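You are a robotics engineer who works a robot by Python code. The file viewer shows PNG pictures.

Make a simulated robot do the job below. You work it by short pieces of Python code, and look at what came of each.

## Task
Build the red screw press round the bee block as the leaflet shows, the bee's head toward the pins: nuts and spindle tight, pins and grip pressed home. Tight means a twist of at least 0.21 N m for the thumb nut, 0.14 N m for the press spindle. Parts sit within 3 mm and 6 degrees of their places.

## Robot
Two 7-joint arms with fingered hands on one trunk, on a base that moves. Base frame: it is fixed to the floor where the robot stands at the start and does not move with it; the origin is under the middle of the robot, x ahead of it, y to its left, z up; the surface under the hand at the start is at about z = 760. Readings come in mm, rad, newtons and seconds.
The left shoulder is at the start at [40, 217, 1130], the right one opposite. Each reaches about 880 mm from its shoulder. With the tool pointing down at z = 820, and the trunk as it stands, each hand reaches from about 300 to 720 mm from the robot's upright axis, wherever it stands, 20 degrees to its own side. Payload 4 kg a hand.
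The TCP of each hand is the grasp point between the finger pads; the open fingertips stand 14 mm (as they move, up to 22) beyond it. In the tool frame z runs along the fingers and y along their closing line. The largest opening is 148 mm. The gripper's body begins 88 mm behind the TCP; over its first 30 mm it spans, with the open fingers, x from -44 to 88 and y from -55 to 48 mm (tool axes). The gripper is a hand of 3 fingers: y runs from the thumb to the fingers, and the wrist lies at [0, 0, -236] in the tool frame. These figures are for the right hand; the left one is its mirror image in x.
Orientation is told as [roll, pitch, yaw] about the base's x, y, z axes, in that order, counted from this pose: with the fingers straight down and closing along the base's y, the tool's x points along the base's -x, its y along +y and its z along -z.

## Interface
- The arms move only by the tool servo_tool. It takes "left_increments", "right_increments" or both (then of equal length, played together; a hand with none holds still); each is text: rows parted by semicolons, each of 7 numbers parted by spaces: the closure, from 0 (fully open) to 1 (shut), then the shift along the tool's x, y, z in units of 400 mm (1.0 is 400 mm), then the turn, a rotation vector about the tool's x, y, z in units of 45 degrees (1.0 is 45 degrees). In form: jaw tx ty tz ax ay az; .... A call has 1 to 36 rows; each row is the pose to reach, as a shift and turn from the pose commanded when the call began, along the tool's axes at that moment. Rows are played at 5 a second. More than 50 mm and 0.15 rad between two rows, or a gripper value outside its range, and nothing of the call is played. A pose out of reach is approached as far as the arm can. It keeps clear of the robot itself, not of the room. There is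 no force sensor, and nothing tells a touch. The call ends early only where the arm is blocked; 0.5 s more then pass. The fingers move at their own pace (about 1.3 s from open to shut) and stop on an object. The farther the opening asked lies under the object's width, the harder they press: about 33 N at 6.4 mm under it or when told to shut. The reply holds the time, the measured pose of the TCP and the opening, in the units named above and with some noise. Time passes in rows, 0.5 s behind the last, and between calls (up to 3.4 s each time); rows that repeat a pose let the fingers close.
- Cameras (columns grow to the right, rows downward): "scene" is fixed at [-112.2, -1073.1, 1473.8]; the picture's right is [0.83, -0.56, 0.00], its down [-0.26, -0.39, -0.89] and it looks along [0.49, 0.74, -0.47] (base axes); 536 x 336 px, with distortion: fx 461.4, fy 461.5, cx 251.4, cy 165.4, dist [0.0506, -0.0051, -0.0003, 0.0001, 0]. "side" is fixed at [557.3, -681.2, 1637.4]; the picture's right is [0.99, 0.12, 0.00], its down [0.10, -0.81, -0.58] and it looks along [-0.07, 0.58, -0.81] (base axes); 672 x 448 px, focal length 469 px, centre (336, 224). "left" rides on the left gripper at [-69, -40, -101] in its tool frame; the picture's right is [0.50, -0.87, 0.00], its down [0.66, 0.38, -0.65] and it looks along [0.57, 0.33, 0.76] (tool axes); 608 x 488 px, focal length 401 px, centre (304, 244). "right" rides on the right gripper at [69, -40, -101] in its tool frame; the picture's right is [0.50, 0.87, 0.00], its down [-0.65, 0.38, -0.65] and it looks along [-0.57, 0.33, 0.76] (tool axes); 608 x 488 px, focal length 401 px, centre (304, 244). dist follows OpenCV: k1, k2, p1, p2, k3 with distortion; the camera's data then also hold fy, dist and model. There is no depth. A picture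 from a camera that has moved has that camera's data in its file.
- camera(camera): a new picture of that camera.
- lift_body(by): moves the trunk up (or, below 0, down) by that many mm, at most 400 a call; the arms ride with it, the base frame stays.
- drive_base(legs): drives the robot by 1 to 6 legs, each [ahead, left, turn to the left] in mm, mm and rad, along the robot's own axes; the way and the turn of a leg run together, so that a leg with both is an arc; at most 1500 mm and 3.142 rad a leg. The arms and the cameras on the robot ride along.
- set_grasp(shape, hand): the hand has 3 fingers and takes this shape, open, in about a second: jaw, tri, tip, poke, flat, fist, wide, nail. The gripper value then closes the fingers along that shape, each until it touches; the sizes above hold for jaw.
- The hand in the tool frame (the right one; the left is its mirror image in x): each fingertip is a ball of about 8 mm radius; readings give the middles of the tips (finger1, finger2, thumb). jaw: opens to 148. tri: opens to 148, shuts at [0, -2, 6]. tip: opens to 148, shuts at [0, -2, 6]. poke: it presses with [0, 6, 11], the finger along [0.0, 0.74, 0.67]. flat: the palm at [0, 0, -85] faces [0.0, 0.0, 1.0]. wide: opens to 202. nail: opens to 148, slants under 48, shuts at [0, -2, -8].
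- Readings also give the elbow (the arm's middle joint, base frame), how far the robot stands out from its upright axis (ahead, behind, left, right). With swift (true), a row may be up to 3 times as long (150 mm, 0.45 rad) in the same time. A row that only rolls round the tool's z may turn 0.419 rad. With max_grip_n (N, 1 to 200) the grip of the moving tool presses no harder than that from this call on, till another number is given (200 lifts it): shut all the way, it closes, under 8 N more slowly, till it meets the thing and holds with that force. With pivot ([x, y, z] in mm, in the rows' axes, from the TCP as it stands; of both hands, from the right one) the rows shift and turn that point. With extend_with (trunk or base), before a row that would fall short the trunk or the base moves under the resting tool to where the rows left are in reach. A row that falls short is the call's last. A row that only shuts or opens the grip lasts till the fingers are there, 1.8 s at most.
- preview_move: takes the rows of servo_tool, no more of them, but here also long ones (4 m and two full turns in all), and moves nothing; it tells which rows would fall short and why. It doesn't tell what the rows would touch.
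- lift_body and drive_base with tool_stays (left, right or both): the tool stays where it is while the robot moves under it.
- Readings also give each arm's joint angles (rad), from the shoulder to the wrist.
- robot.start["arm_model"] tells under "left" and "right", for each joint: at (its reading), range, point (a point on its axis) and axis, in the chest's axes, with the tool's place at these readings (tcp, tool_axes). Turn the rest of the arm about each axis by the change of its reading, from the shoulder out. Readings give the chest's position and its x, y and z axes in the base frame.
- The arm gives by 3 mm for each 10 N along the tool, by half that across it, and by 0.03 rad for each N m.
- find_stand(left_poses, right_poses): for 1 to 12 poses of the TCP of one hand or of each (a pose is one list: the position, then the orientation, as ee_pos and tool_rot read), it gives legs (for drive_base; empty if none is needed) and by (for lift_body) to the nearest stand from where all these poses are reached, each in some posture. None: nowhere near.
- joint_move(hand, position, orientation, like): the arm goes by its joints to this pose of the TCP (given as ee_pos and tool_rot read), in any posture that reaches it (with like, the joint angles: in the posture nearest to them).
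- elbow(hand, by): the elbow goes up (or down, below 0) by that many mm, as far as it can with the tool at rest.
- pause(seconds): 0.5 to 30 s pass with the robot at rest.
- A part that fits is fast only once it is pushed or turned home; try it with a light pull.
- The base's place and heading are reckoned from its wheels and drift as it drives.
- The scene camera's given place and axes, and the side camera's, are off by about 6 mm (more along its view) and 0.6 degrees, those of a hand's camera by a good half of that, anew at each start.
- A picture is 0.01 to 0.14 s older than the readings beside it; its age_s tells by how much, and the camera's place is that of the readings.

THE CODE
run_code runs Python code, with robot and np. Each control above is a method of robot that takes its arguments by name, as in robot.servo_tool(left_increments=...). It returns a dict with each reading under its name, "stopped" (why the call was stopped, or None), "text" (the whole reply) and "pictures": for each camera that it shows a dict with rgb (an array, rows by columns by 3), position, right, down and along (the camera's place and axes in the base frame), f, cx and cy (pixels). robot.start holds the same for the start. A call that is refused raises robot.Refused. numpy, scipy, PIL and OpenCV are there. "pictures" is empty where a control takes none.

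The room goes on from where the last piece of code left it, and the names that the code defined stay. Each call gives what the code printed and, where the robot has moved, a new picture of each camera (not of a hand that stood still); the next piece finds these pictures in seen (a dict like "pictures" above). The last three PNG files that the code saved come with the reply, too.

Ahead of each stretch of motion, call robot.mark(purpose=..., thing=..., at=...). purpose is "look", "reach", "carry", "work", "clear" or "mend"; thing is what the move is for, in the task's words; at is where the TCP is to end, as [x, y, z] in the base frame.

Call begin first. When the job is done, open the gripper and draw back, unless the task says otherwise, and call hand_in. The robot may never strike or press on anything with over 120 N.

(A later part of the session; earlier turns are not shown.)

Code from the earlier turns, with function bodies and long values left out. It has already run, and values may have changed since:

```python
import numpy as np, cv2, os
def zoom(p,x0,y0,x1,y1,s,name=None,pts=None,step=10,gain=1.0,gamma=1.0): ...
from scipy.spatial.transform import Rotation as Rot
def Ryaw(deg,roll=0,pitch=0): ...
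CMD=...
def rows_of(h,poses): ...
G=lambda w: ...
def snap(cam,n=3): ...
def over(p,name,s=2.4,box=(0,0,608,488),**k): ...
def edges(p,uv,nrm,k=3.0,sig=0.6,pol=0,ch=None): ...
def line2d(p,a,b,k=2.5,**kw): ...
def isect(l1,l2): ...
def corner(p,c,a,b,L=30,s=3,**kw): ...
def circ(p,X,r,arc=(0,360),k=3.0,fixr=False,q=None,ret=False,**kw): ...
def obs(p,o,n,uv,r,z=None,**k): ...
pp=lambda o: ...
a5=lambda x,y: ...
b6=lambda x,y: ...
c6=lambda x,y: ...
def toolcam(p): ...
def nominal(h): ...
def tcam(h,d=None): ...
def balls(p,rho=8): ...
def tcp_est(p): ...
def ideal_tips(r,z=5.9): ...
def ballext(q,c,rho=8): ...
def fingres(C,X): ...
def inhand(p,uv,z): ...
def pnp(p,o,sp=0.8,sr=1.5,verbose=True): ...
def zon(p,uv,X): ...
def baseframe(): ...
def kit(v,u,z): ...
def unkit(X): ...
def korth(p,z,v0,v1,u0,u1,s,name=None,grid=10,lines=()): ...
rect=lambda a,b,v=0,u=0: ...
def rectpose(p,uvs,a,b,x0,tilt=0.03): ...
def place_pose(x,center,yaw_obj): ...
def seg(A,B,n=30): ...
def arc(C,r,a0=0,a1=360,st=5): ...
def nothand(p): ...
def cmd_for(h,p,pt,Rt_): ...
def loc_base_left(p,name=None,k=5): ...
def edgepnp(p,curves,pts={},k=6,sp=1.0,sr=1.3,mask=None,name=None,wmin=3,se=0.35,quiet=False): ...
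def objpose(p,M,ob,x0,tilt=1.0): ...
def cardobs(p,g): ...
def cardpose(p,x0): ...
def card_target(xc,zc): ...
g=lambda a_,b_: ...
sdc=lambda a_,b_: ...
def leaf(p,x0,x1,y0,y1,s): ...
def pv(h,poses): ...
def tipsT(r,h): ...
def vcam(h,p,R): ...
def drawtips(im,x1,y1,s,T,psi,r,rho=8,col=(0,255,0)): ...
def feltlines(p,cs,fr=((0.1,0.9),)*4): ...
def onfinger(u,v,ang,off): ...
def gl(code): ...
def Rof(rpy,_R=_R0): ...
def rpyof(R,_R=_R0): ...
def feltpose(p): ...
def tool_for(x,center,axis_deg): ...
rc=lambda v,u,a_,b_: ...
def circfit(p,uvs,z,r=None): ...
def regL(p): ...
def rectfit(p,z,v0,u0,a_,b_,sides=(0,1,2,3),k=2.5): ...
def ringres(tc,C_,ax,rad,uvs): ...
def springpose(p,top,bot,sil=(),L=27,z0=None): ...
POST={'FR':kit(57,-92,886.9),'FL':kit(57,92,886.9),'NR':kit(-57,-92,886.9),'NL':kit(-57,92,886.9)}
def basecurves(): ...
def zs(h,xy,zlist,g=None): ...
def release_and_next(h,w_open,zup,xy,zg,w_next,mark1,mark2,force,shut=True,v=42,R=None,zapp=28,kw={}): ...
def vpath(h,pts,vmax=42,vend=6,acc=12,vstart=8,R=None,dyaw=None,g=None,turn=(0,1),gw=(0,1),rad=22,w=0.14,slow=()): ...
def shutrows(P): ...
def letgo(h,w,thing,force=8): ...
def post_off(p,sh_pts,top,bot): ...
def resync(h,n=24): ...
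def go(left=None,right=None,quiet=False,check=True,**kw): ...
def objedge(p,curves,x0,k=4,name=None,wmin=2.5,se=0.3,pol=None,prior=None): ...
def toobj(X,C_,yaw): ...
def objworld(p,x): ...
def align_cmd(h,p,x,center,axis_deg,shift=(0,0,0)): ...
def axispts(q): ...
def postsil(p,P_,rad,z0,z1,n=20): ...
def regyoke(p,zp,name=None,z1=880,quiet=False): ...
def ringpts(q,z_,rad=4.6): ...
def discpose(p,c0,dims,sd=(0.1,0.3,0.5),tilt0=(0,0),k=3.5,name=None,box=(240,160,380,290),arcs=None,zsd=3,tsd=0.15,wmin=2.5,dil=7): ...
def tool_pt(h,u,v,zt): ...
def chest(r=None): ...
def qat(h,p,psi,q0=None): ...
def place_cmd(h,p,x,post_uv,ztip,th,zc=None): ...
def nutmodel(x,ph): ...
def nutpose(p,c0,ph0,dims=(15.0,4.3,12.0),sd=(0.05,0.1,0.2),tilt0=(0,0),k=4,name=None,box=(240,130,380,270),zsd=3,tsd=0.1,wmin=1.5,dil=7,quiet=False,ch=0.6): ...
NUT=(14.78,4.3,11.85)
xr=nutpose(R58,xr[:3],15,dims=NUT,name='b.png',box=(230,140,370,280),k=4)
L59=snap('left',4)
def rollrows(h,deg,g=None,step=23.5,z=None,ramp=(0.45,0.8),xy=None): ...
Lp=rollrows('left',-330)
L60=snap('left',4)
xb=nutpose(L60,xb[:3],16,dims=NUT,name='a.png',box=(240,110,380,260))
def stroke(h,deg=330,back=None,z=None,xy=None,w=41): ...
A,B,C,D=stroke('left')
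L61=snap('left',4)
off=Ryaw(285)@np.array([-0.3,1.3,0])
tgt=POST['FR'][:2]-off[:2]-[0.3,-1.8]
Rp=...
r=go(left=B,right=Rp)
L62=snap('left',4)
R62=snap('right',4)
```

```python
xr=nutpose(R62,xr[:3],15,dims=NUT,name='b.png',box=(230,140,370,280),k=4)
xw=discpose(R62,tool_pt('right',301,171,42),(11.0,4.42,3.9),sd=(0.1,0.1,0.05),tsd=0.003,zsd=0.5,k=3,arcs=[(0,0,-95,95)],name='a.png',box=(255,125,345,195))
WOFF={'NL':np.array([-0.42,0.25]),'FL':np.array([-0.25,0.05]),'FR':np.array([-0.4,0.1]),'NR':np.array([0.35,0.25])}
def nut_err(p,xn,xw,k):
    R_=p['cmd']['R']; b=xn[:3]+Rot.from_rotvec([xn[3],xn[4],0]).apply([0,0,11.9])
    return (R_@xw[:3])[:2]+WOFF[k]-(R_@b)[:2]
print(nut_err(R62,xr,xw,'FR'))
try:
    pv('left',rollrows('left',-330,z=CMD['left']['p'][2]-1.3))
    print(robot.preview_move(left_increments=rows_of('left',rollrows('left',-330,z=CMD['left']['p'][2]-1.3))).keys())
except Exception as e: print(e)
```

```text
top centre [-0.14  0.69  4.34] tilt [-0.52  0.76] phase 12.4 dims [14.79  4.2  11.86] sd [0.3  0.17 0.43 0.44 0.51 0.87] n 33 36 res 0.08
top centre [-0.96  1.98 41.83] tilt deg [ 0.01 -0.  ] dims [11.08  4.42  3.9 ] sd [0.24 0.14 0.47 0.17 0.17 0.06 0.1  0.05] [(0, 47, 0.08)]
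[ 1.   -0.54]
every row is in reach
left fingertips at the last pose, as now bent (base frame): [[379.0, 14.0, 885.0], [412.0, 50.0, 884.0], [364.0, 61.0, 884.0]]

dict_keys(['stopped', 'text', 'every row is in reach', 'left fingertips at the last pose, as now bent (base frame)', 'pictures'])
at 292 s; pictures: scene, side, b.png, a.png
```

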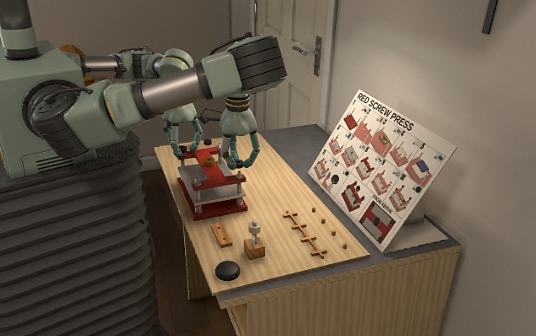

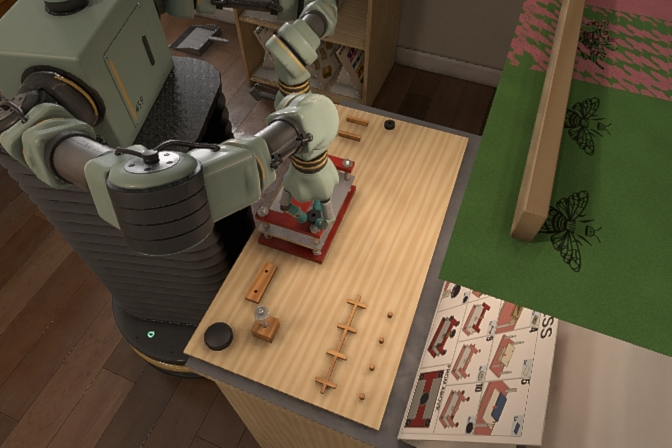

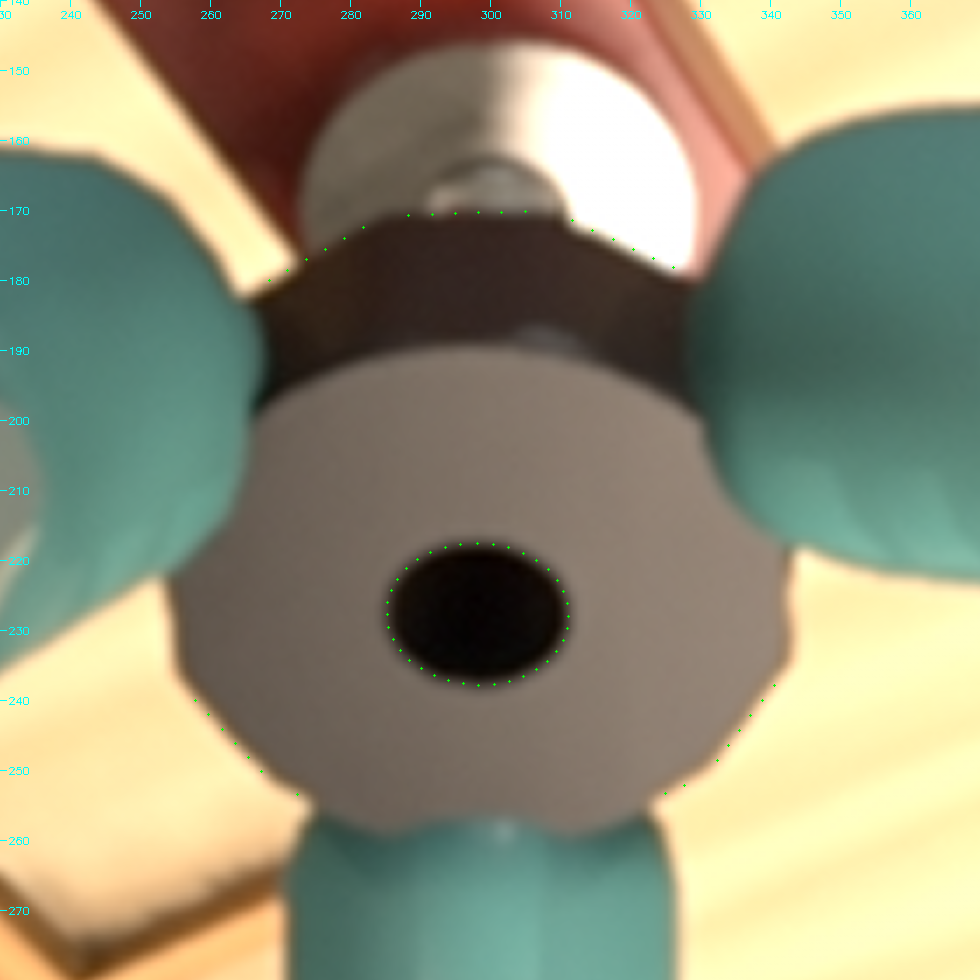

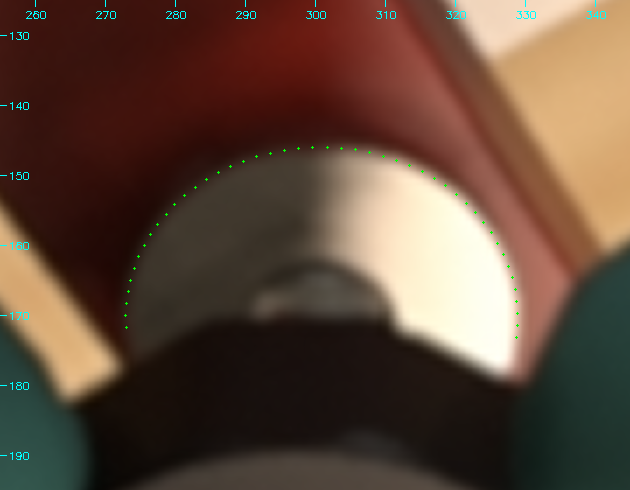

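```python
c=CMD['left']; P=np.array([383.6,40.5,891.2])
r=go(left=shutrows([(P,c['R'],c['g'])])[1:],quiet=True,max_grip_n=12); print(r['left_ee_pos'],r['left_tool_rot'],r['left_grip_width'])
Rp=zs('right',(450.35,-165.35),[916,913,910,907.5,905.5,904.4])
try:
    r=go(left=rollrows('left',-330,z=889.6),right=Rp)
except robot.Refused as e:
    print('refused',e); r=go(left=rollrows('left',-330),right=Rp)
L63=snap('left',4); R63=snap('right',4)
x1=nutpose(L63,[0,0,0.5],15,dims=NUT,name='a.png',box=(240,130,380,270))
xr=nutpose(R63,xr[:3],13,dims=NUT)
xw=discpose(R63,tool_pt('right',298,188,28.5),(11.05,4.42,3.9),sd=(0.03,0.1,0.05),tsd=0.003,zsd=0.3,k=3,arcs=[(0,0,-55,55)],name='b.png',box=(250,125,350,205))
print(nut_err(R63,xr,xw,'FR'))
```

```text
[385.7, 41.5, 892.3] [-0.004, -0.004, -2.864] 23.1
left pos [384.5  41.7 890.8] err [0.9 1.2 1.2] yaw -133.9 rot err mrad [ 3.52  0.78 -5.24] width 22.9 tips [[-16.6, 12.2, 6.1], [15.7, 9.1, 6.6], [0.8, -20.0, 6.3]] q [1.915, 0.295, -2.002, 2.091, -1.81, 1.339, -2.592]
right pos [ 450.7 -164.6  904.7] err [0.35 0.75 0.3 ] yaw -75.0 rot err mrad [ 4.64 -1.86 -0.01] width 25.2 tips [[18.0, 10.2, 5.7], [-17.1, 9.8, 6.0], [-0.3, -18.8, 5.9]] q [1.963, 0.607, -2.087, 1.988, -1.782, 1.403, -2.541]
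top centre [-0.43  0.29  0.44] tilt [-0.79  0.29] phase 12.8 dims [14.77  4.34 11.93] sd [0.29 0.17 0.43 0.51 0.65 1.04] n 27 33 res 0.14
top centre [-0.27  0.96  4.32] tilt [-0.04  1.49] phase 13.7 dims [14.78  4.19 11.91] sd [0.31 0.17 0.44 0.44 0.52 0.95] n 32 36 res 0.09
top centre [-0.13  0.89 28.56] tilt deg [-0.01 -0.02] dims [11.04  4.42  3.9 ] sd [0.15 0.1  0.3  0.17 0.17 0.03 0.1  0.05] [(0, 26, 0.19)]
[-0.44 -0.08]
at 297 s; pictures: scene, right, left, side, a.png, b.png
```

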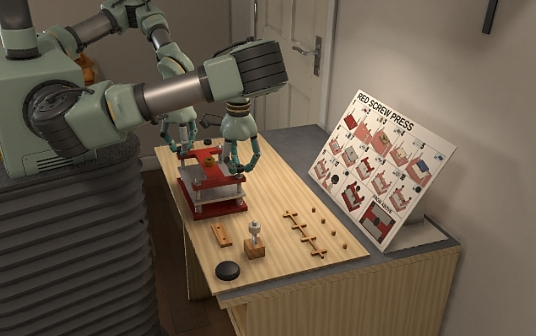

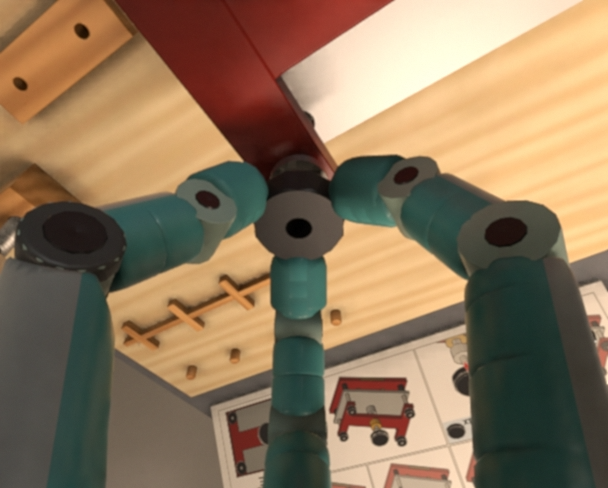

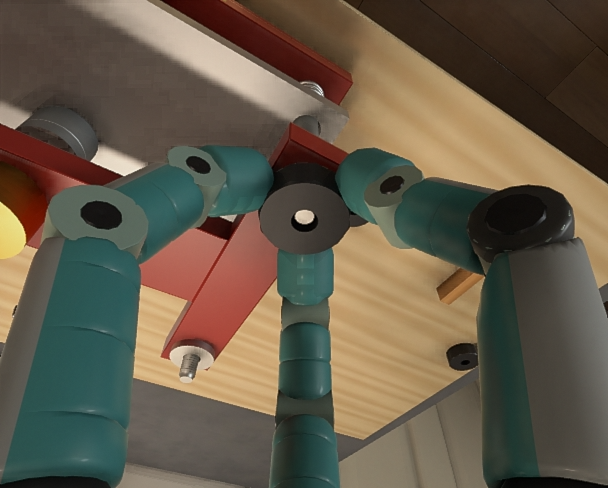

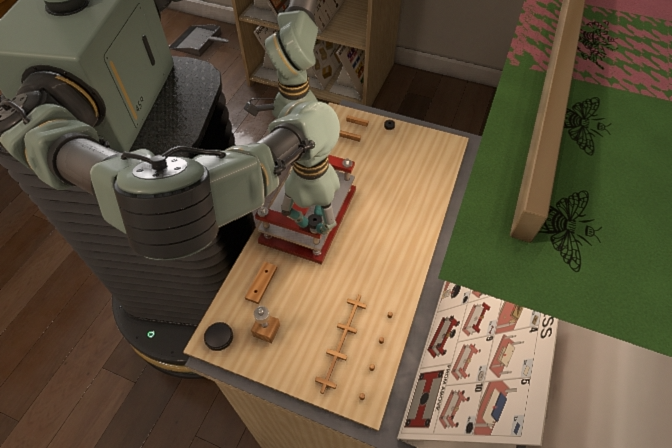

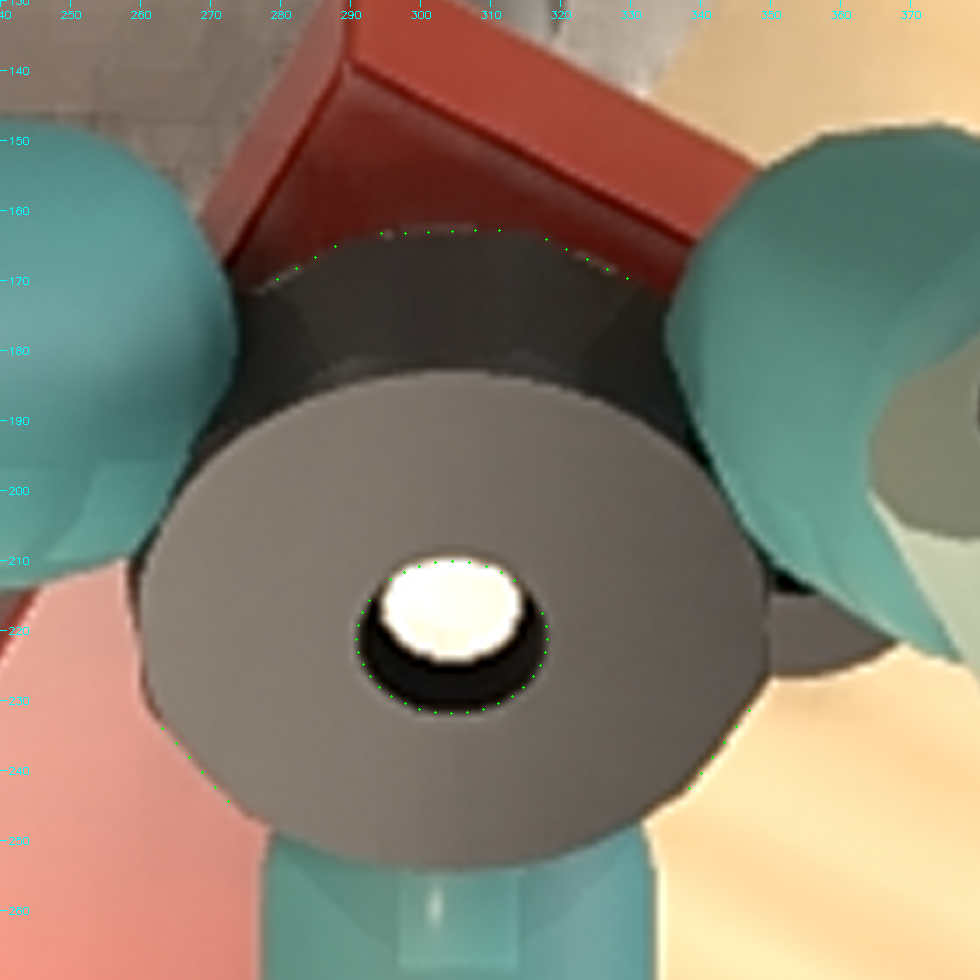

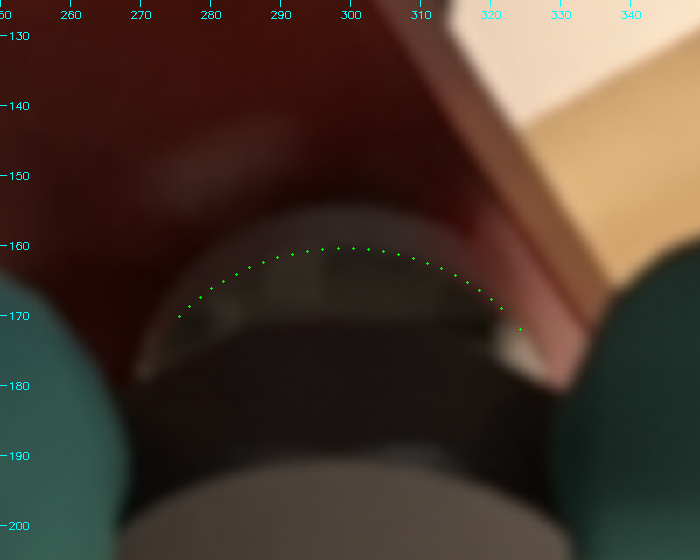

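```python
A,B,C,D=stroke('left',z=889.8)
c=CMD['right']; hold=[(c['p'],c['R'],c['g'])]
robot.mark(purpose='work',thing='thumb nut',at=[450.1,-165.6,894])
Rp=hold+zs('right',(450.1,-165.55),[904.0,903.3,902.5,901.7,900.9,900.1,899.3])
r=go(left=A+B,right=Rp)
L64=snap('left',4); R64=snap('right',4)
x1=nutpose(L64,[0,0,0.5],15,dims=NUT)
xr=nutpose(R64,xr[:3],13,dims=NUT,name='b.png',box=(230,120,370,280))
```

```text
left pos [384.   41.3 890.6] err [0.4 0.8 0.8] yaw -163.9 rot err mrad [-3.04  3.28 -4.64] width 39.7 tips [[-25.9, 14.2, 4.9], [25.1, 13.9, 6.4], [0.0, -27.9, 5.9]] q [1.367, 0.354, -1.342, 2.091, -2.475, 2.257, 2.745]
right pos [ 450.5 -164.8  900.7] err [0.4  0.75 1.4 ] yaw -75.1 rot err mrad [ 4.64 -1.87 -2.01] width 25.4 tips [[18.0, 10.2, 5.7], [-16.2, 9.6, 5.5], [-0.3, -18.8, 5.9]] q [1.957, 0.607, -2.089, 1.988, -1.789, 1.398, -2.536]
top centre [-0.06  0.14 -0.09] tilt [-0.12  0.7 ] phase 13.1 dims [14.78  4.32 11.93] sd [0.27 0.15 0.39 0.35 0.38 0.77] n 49 32 res 0.16
top centre [0.12 0.89 4.  ] tilt [-0.09  1.01] phase 12.9 dims [14.79  4.18 11.91] sd [0.31 0.17 0.44 0.44 0.49 1.01] n 31 36 res 0.08
at 302 s; pictures: scene, right, left, side, b.png
```

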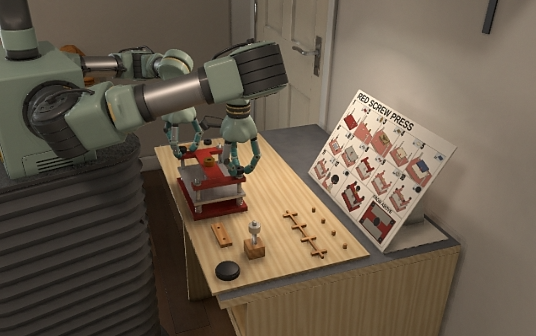

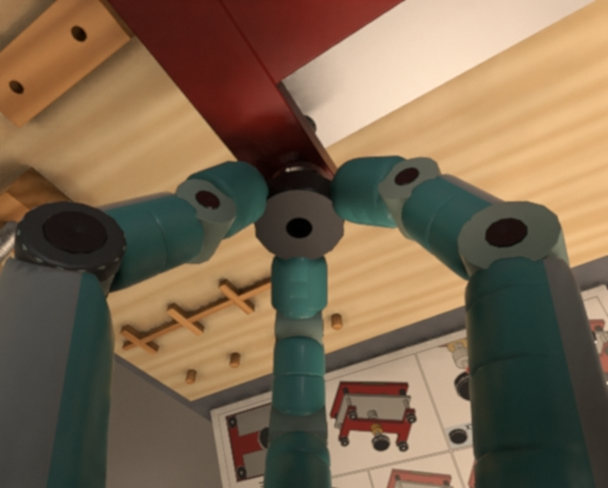

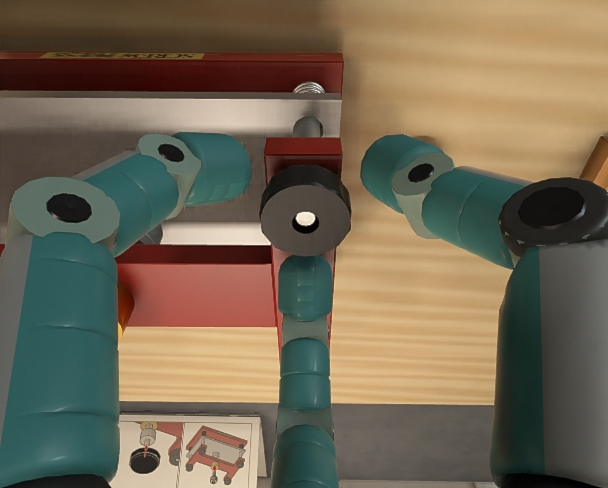

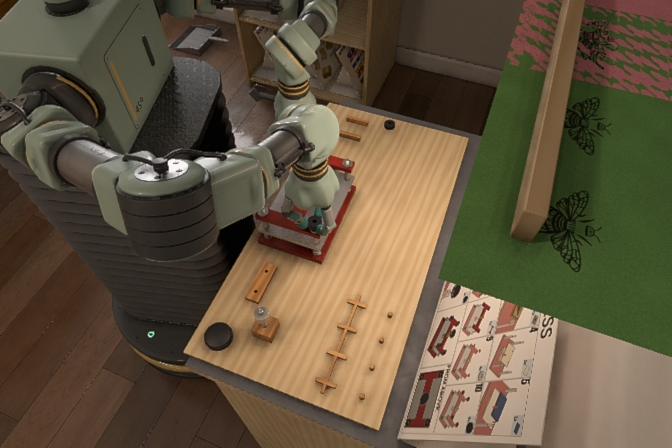

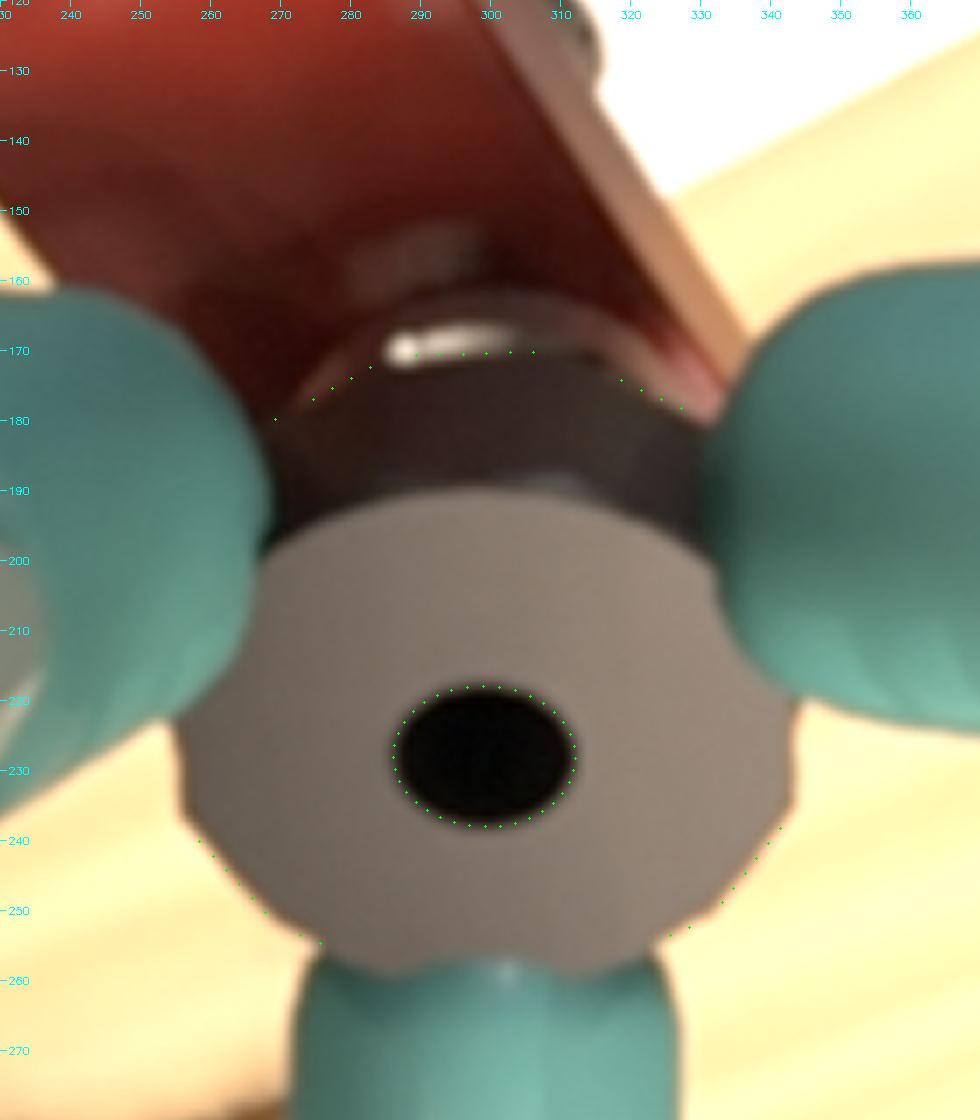

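```python
c=CMD['left']
r=go(left=[(c['p'],c['R'],1.0)],quiet=True); print(r['left_ee_pos'],r['left_tool_rot'],r['left_grip_width'])
r=go(left=rollrows('left',-330,z=888.6),right=zs('right',(450.45,-165.2),[898.7,898.1,897.5,896.9]))
L65=snap('left',4); R65=snap('right',4)
x1=nutpose(L65,[0,0,0.5],13,dims=NUT,name='a.png',box=(240,130,380,270))
xr=nutpose(R65,xr[:3],13,dims=NUT,name='b.png',box=(230,120,370,280))
```

```text
[384.2, 42.9, 889.9] [0.0, -0.004, -2.861] 23.6
left pos [384.8  41.  888.7] err [1.2 0.5 0.1] yaw -134.1 rot err mrad [ 2.77  2.88 -9.24] width 23.1 tips [[-17.7, 10.7, 4.8], [16.9, 9.6, 6.3], [-0.4, -20.3, 5.2]] q [1.92, 0.291, -2.007, 2.094, -1.806, 1.333, -2.588]
right pos [ 451.5 -163.3  896.3] err [ 1.05  1.9  -0.6 ] yaw -75.0 rot err mrad [ 2.71 -2.38 -0.01] width 25.5 tips [[18.0, 10.2, 5.7], [-16.5, 10.9, 4.9], [-0.3, -18.8, 5.9]] q [1.951, 0.606, -2.091, 1.986, -1.792, 1.395, -2.532]
top centre [0.39 0.6  0.2 ] tilt [-0.3  -1.12] phase 10.9 dims [14.8   3.99 11.96] sd [0.31 0.18 0.45 0.66 0.8  0.92] n 28 22 res 0.27
top centre [-0.11  0.83  4.07] tilt [-0.04  1.03] phase 13.7 dims [14.78  4.19 11.93] sd [0.31 0.17 0.44 0.44 0.49 0.93] n 33 36 res 0.09
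at 307 s; pictures: scene, left, side, a.png, b.png
```

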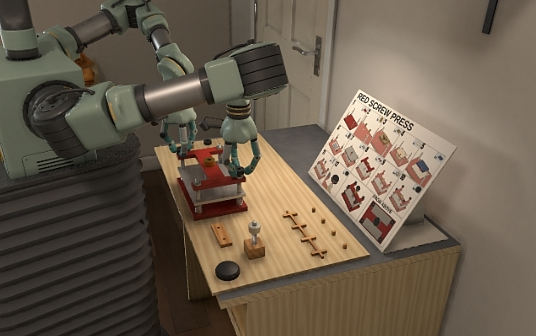

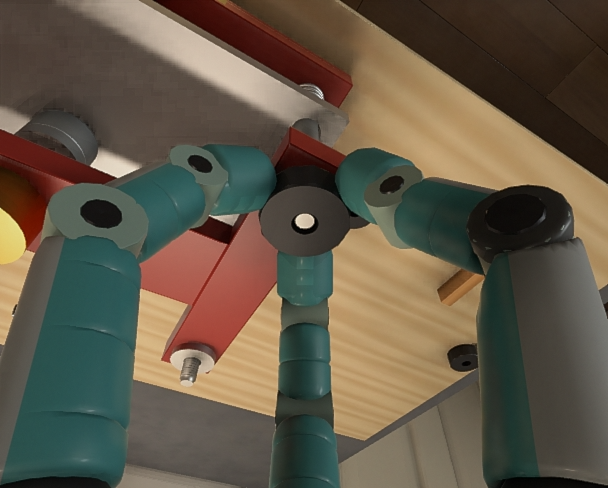

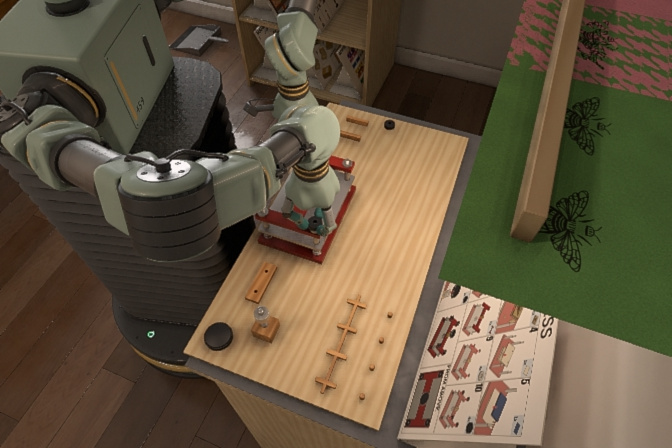

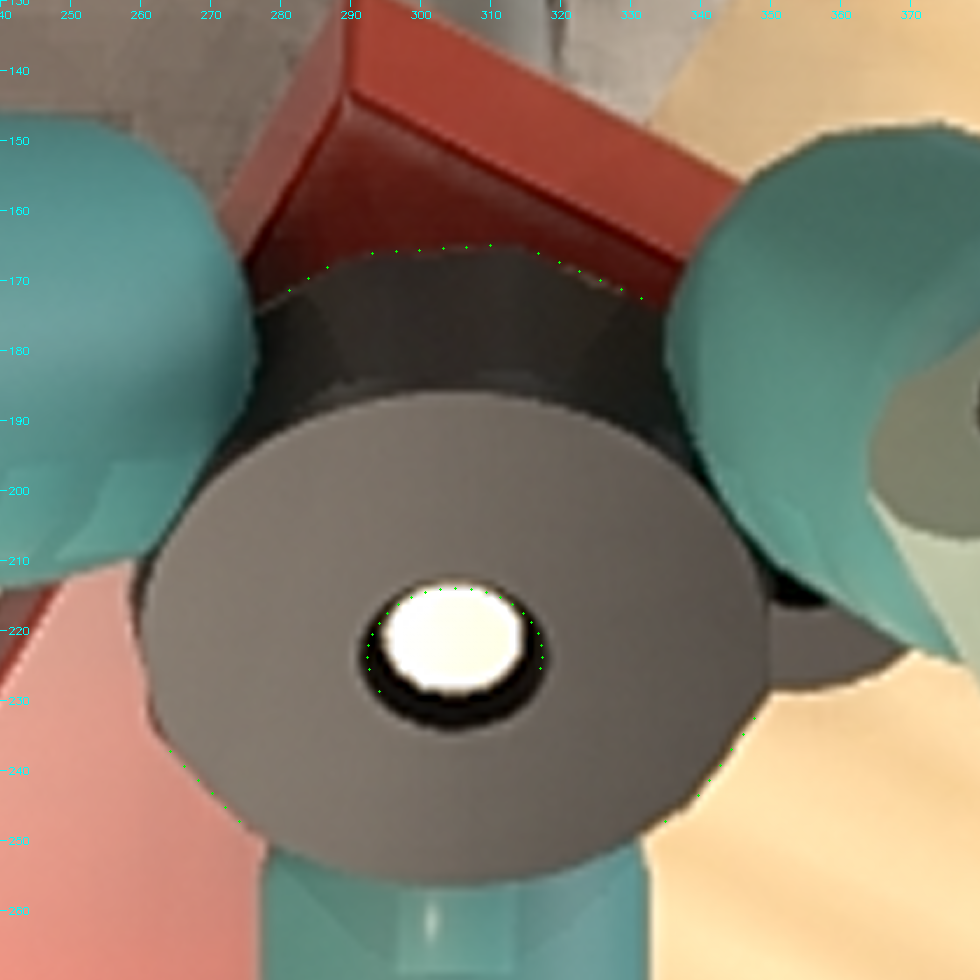

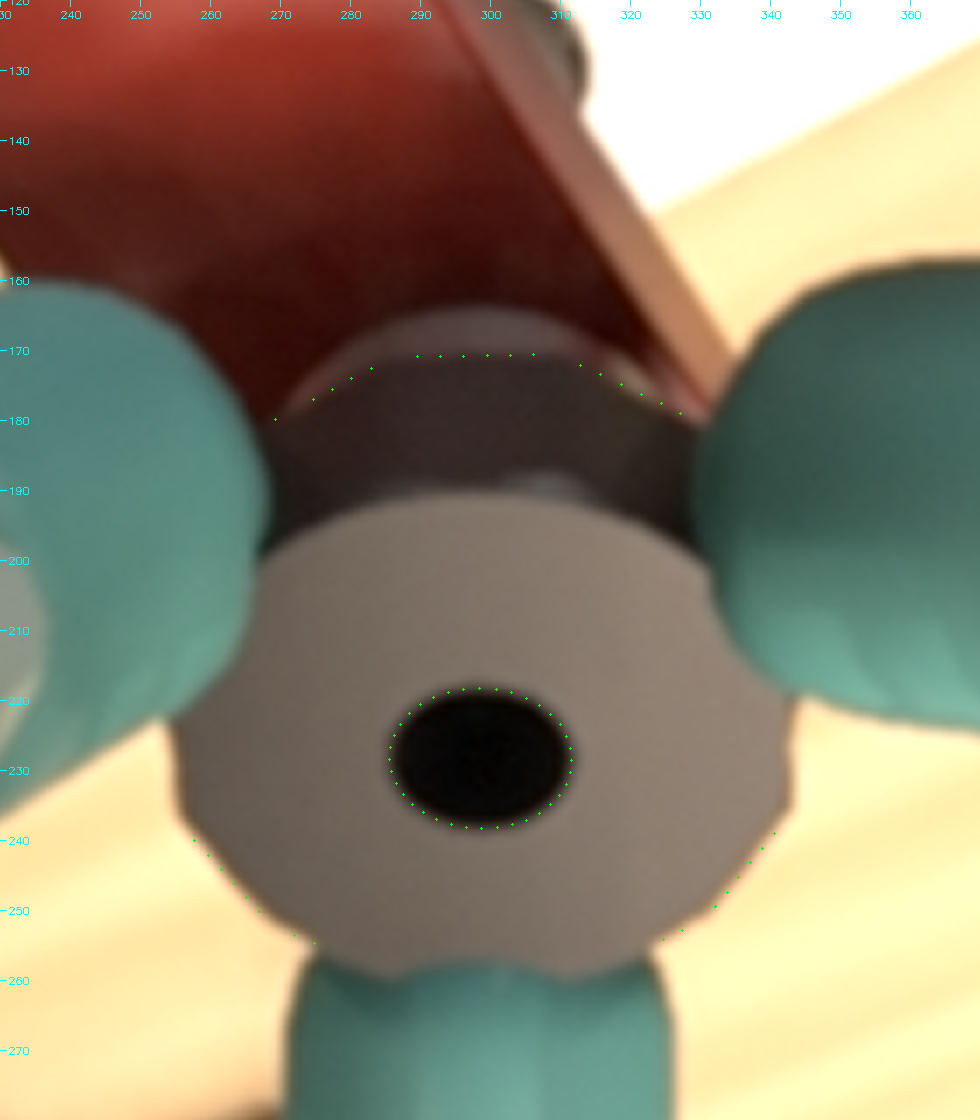

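```python
A,B,C,D=stroke('left',z=889.4,back=330)
c=CMD['right']; hold=[(c['p'],c['R'],c['g'])]
r=go(left=A+B,right=hold+zs('right',(450.4,-165.3),[896.2,895.4,894.6,893.8]))
L66=snap('left',4); R66=snap('right',4)
x1=nutpose(L66,[0,0,1],13,dims=NUT,name='a.png',box=(240,130,380,270))
xr=nutpose(R66,xr[:3],13,dims=NUT,name='b.png',box=(230,120,370,280))
```

```text
left pos [383.2  41.2 890.2] err [-0.4  0.7  0.8] yaw -163.8 rot err mrad [-4.    3.   -2.64] width 42.1 tips [[-24.1, 14.0, 5.6], [25.8, 15.3, 7.0], [0.2, -29.2, 5.1]] q [1.377, 0.356, -1.358, 2.096, -2.457, 2.232, 2.768]
right pos [ 450.5 -165.9  895. ] err [ 0.1 -0.6  1.2] yaw -75.0 rot err mrad [ 2.71 -2.38 -0.01] width 25.4 tips [[18.0, 10.2, 5.7], [-17.5, 9.9, 6.2], [-0.3, -18.8, 5.9]] q [1.946, 0.606, -2.093, 1.986, -1.798, 1.389, -2.531]
top centre [1.1  0.26 1.37] tilt [0.34 0.79] phase 12.0 dims [14.8   3.9  11.99] sd [0.27 0.16 0.4  0.5  0.49 0.8 ] n 49 24 res 0.23
top centre [1.09 0.37 2.56] tilt [0.19 0.62] phase 14.0 dims [14.77  4.29 12.22] sd [0.31 0.17 0.44 0.47 0.51 1.1 ] n 29 34 res 0.24
at 312 s; pictures: scene, left, side, a.png, b.png
```

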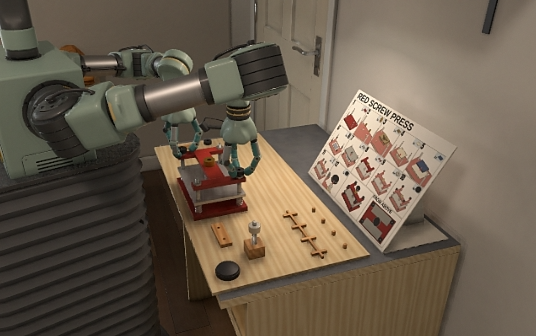

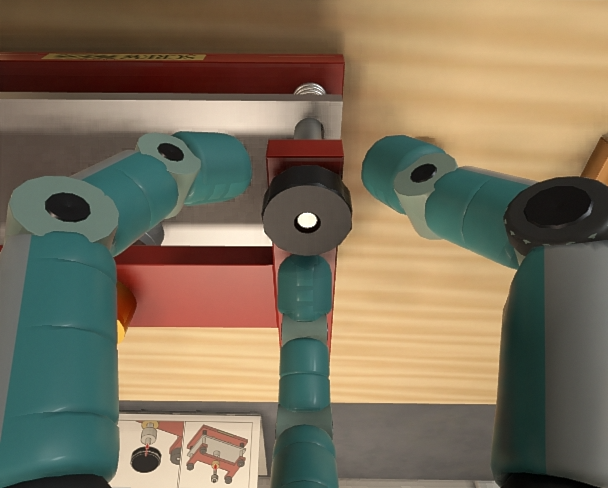

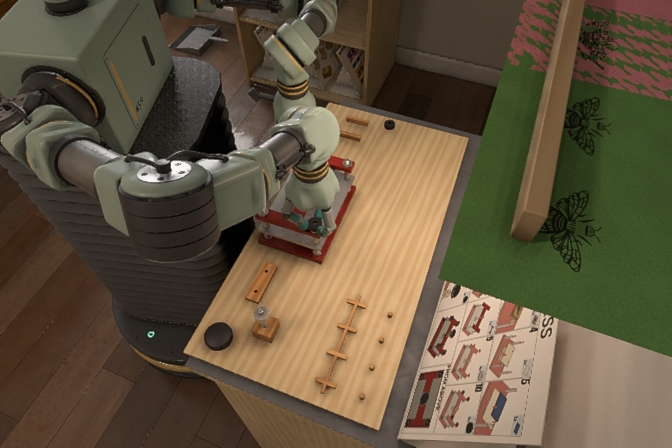

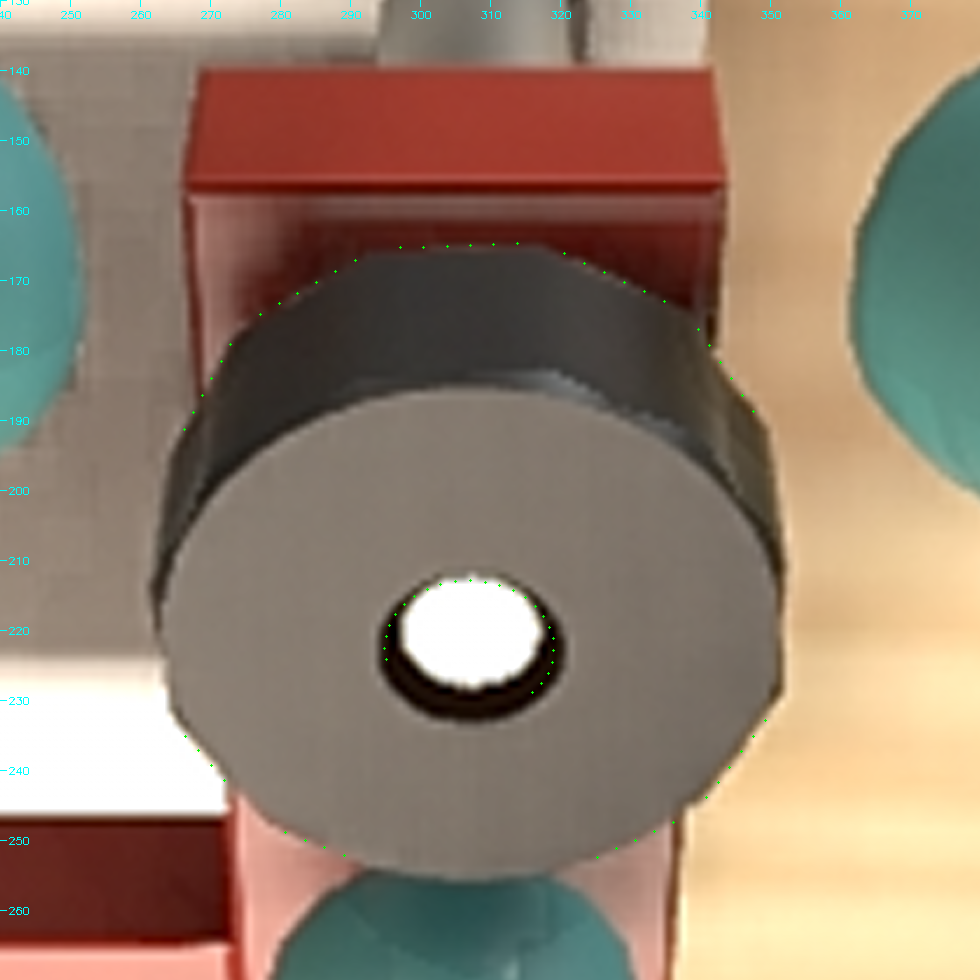

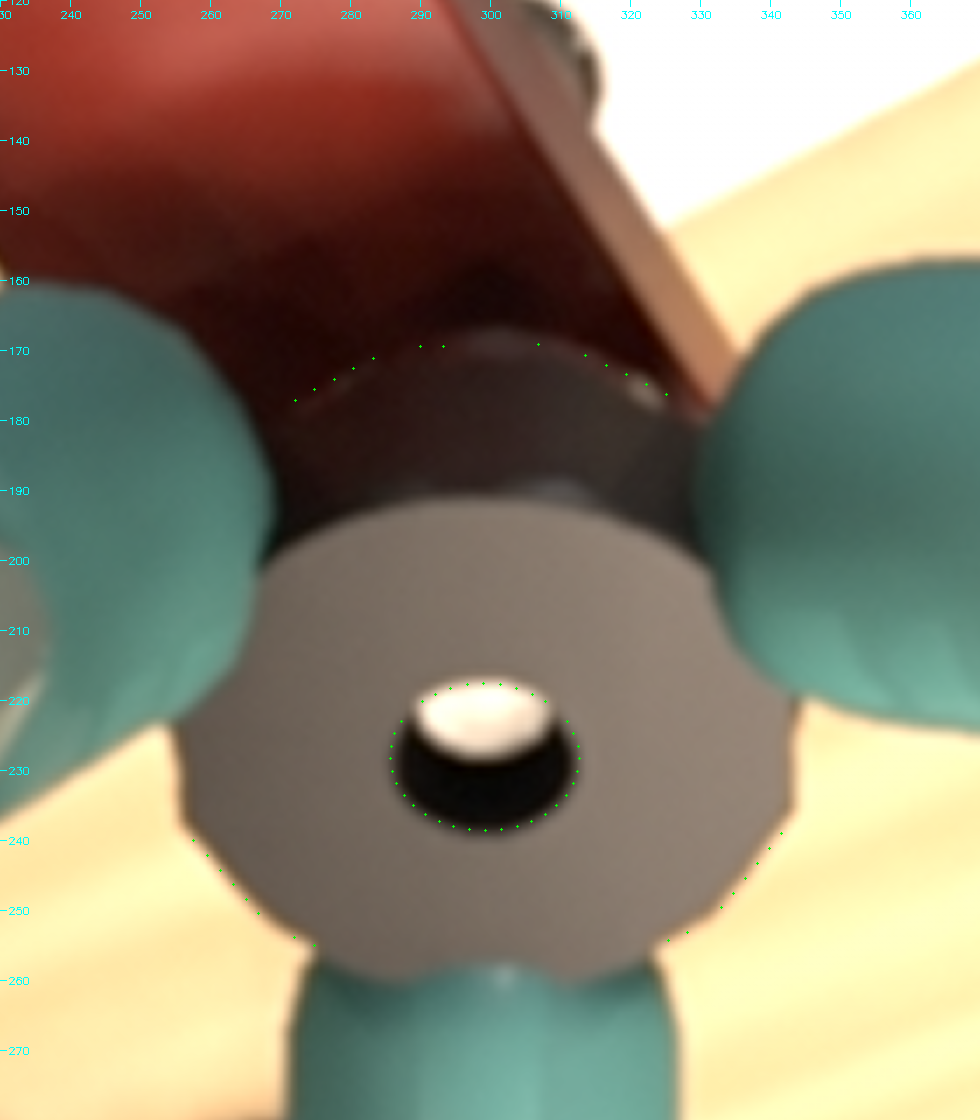

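```python
c=CMD['left']
r=go(left=[(c['p'],c['R'],1.0)],quiet=True); print(r['left_ee_pos'],r['left_tool_rot'],r['left_grip_width'])
r=go(left=rollrows('left',-330,z=888.2),right=rollrows('right',-330,z=892.0))
L67=snap('left',4); R67=snap('right',4)
x1=nutpose(L67,[0,0,1],13,dims=NUT,sd=(0.05,0.03,0.2),name='a.png',box=(240,130,380,270))
xr=nutpose(R67,xr[:3],13,dims=NUT,name='b.png',box=(230,120,370,280))
```

```text
[383.3, 41.2, 889.9] [0.003, -0.001, -2.862] 25.0
left pos [383.4  39.8 889.4] err [-0.2 -0.7  1.2] yaw -133.9 rot err mrad [-0.09  4.24 -5.24] width 25.8 tips [[-15.8, 9.8, 4.6], [18.0, 11.1, 5.9], [-0.3, -20.2, 5.1]] q [1.918, 0.297, -2.0, 2.093, -1.799, 1.337, -2.594]
right pos [ 451.5 -165.4  893.5] err [ 1.1 -0.1  1.5] yaw -45.1 rot err mrad [ 1.42  1.41 -2.6 ] width 25.1 tips [[18.0, 10.2, 5.7], [-17.5, 9.9, 6.2], [-0.3, -18.8, 5.9]] q [1.499, 0.681, -1.466, 1.983, -2.272, 2.019, 2.986]
top centre [-0.66 -0.79  1.26] tilt [-11.48  15.33] phase 10.1 dims [14.79  4.29 11.78] sd [0.36 0.2  0.46 0.77 0.92 1.24] n 29 15 res 0.38
top centre [0.6  0.79 2.8 ] tilt [-0.16 -0.52] phase 14.7 dims [14.77  4.27 12.06] sd [0.3  0.17 0.42 0.48 0.55 1.04] n 30 34 res 0.17
at 317 s; pictures: scene, right, left, side, a.png, b.png
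```

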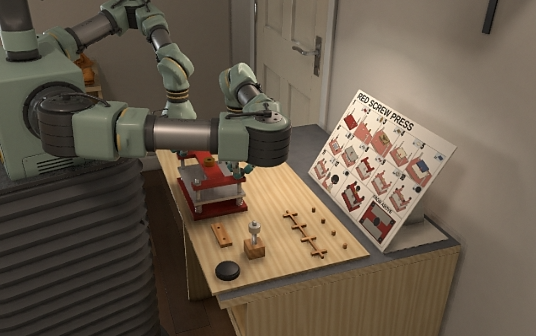

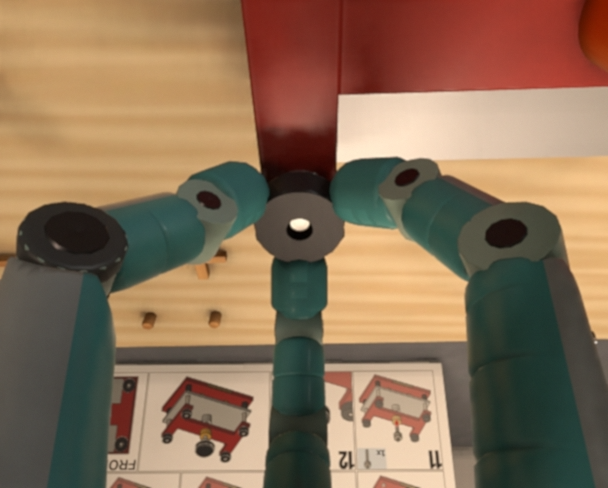

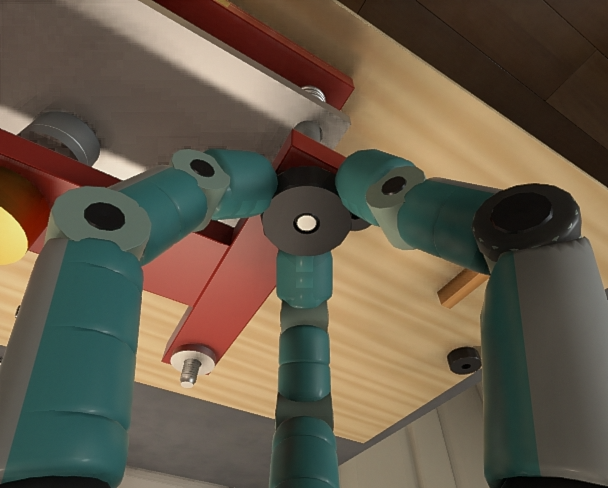

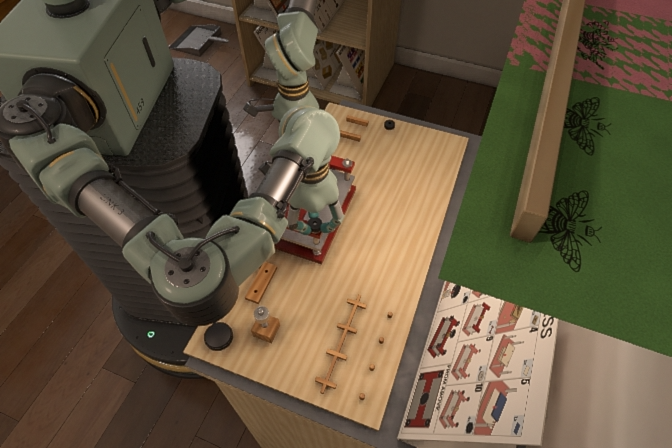

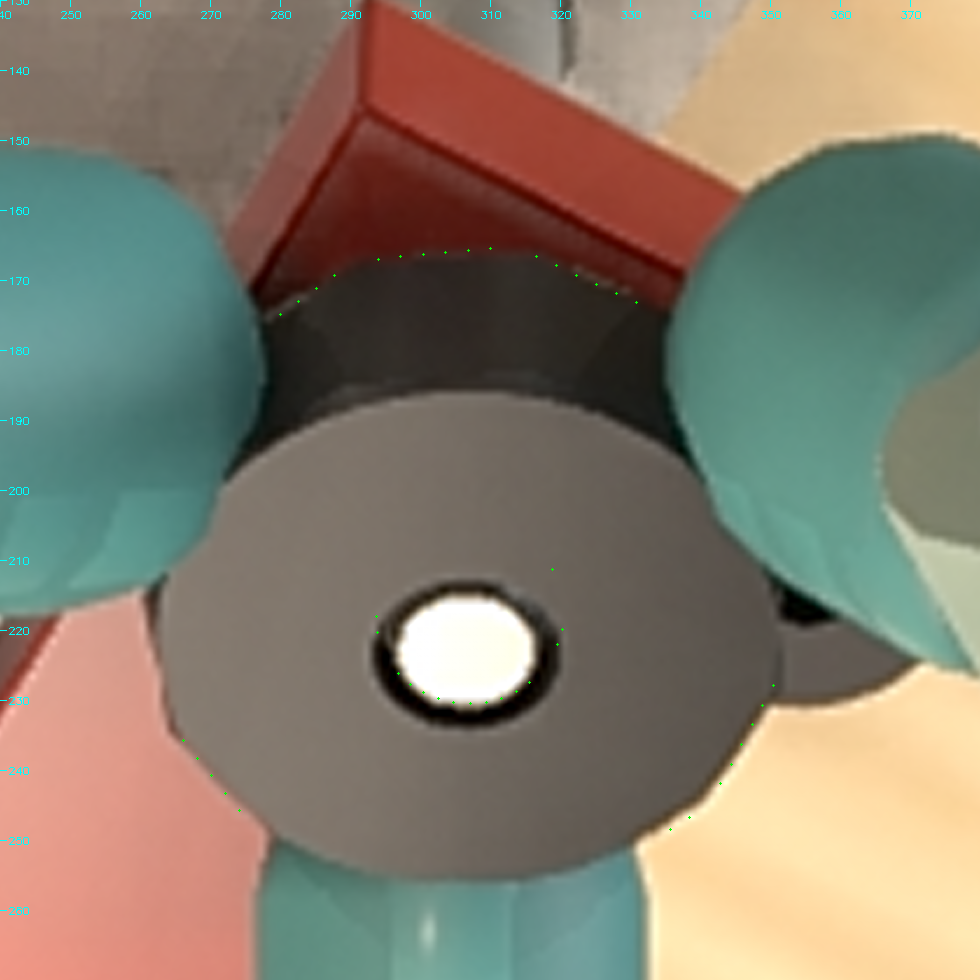

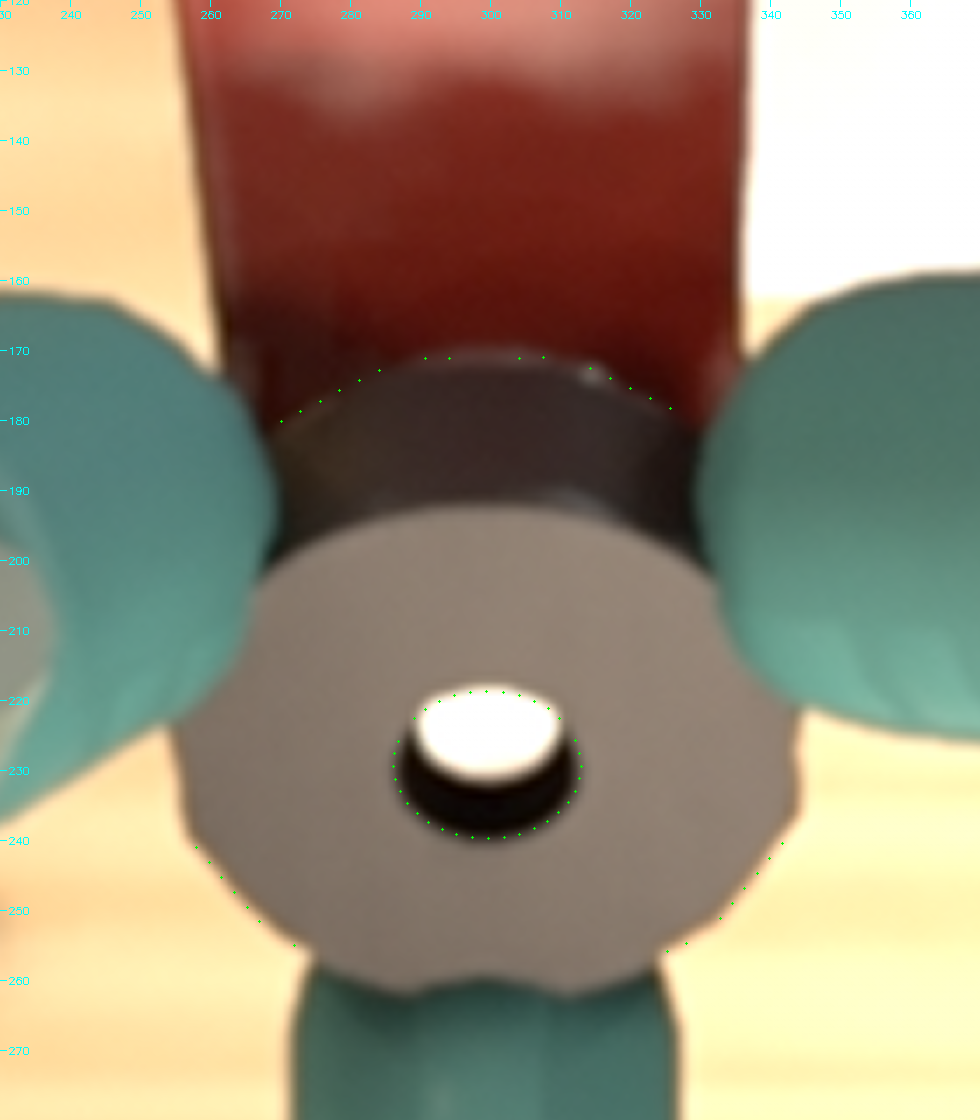

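```python
Al,Bl,Cl,Dl=stroke('left',deg=100,back=245,z=888.8,xy=(383.8,40.6))
Ar,Br,Cr,Dr=stroke('right',z=891.0,xy=(450.3,-165.3))
Bl=Bl+[Bl[-1]]*(len(Br)-len(Bl))
r=go(left=Al+Bl,right=Ar+Br)
L68=snap('left',4); R68=snap('right',4)
x1=nutpose(L68,[0,0,1],15,dims=NUT,sd=(0.05,0.03,0.2),tsd=0.01,k=2.5,name='a.png',box=(240,130,380,270))
xr=nutpose(R68,[0,0,0.5],15,dims=NUT,tsd=0.01,name='b.png',box=(230,140,370,280))
```

```text
left pos [383.3  41.7 889.7] err [-0.5  1.1  0.9] yaw 111.2 rot err mrad [ 5.02  0.89 -3.3 ] width 40.6 tips [[-24.6, 15.4, 6.1], [24.3, 14.0, 5.6], [-0.3, -28.1, 6.6]] q [1.555, 0.368, -1.578, 2.091, -2.208, 1.911, 1.477]
right pos [ 451.6 -164.5  892.4] err [1.3 0.8 1.4] yaw -75.1 rot err mrad [ 0.97  0.26 -2.  ] width 40.6 tips [[25.7, 14.5, 5.9], [-23.4, 15.0, 6.1], [0.3, -28.3, 6.1]] q [1.934, 0.602, -2.096, 1.984, -1.805, 1.386, -2.525]
top centre [-0.26 -0.    1.86] tilt [ 0.22 -0.03] phase 14.9 dims [14.76  4.3  12.12] sd [0.25 0.15 0.37 0.29 0.31 0.75] n 51 32 res 0.15
top centre [0.27 0.94 0.99] tilt [-0.12 -0.85] phase 15.6 dims [14.78  4.27 11.86] sd [0.28 0.16 0.39 0.31 0.32 0.86] n 50 33 res 0.26
at 321 s; pictures: scene, right, left, side, a.png, b.png
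```

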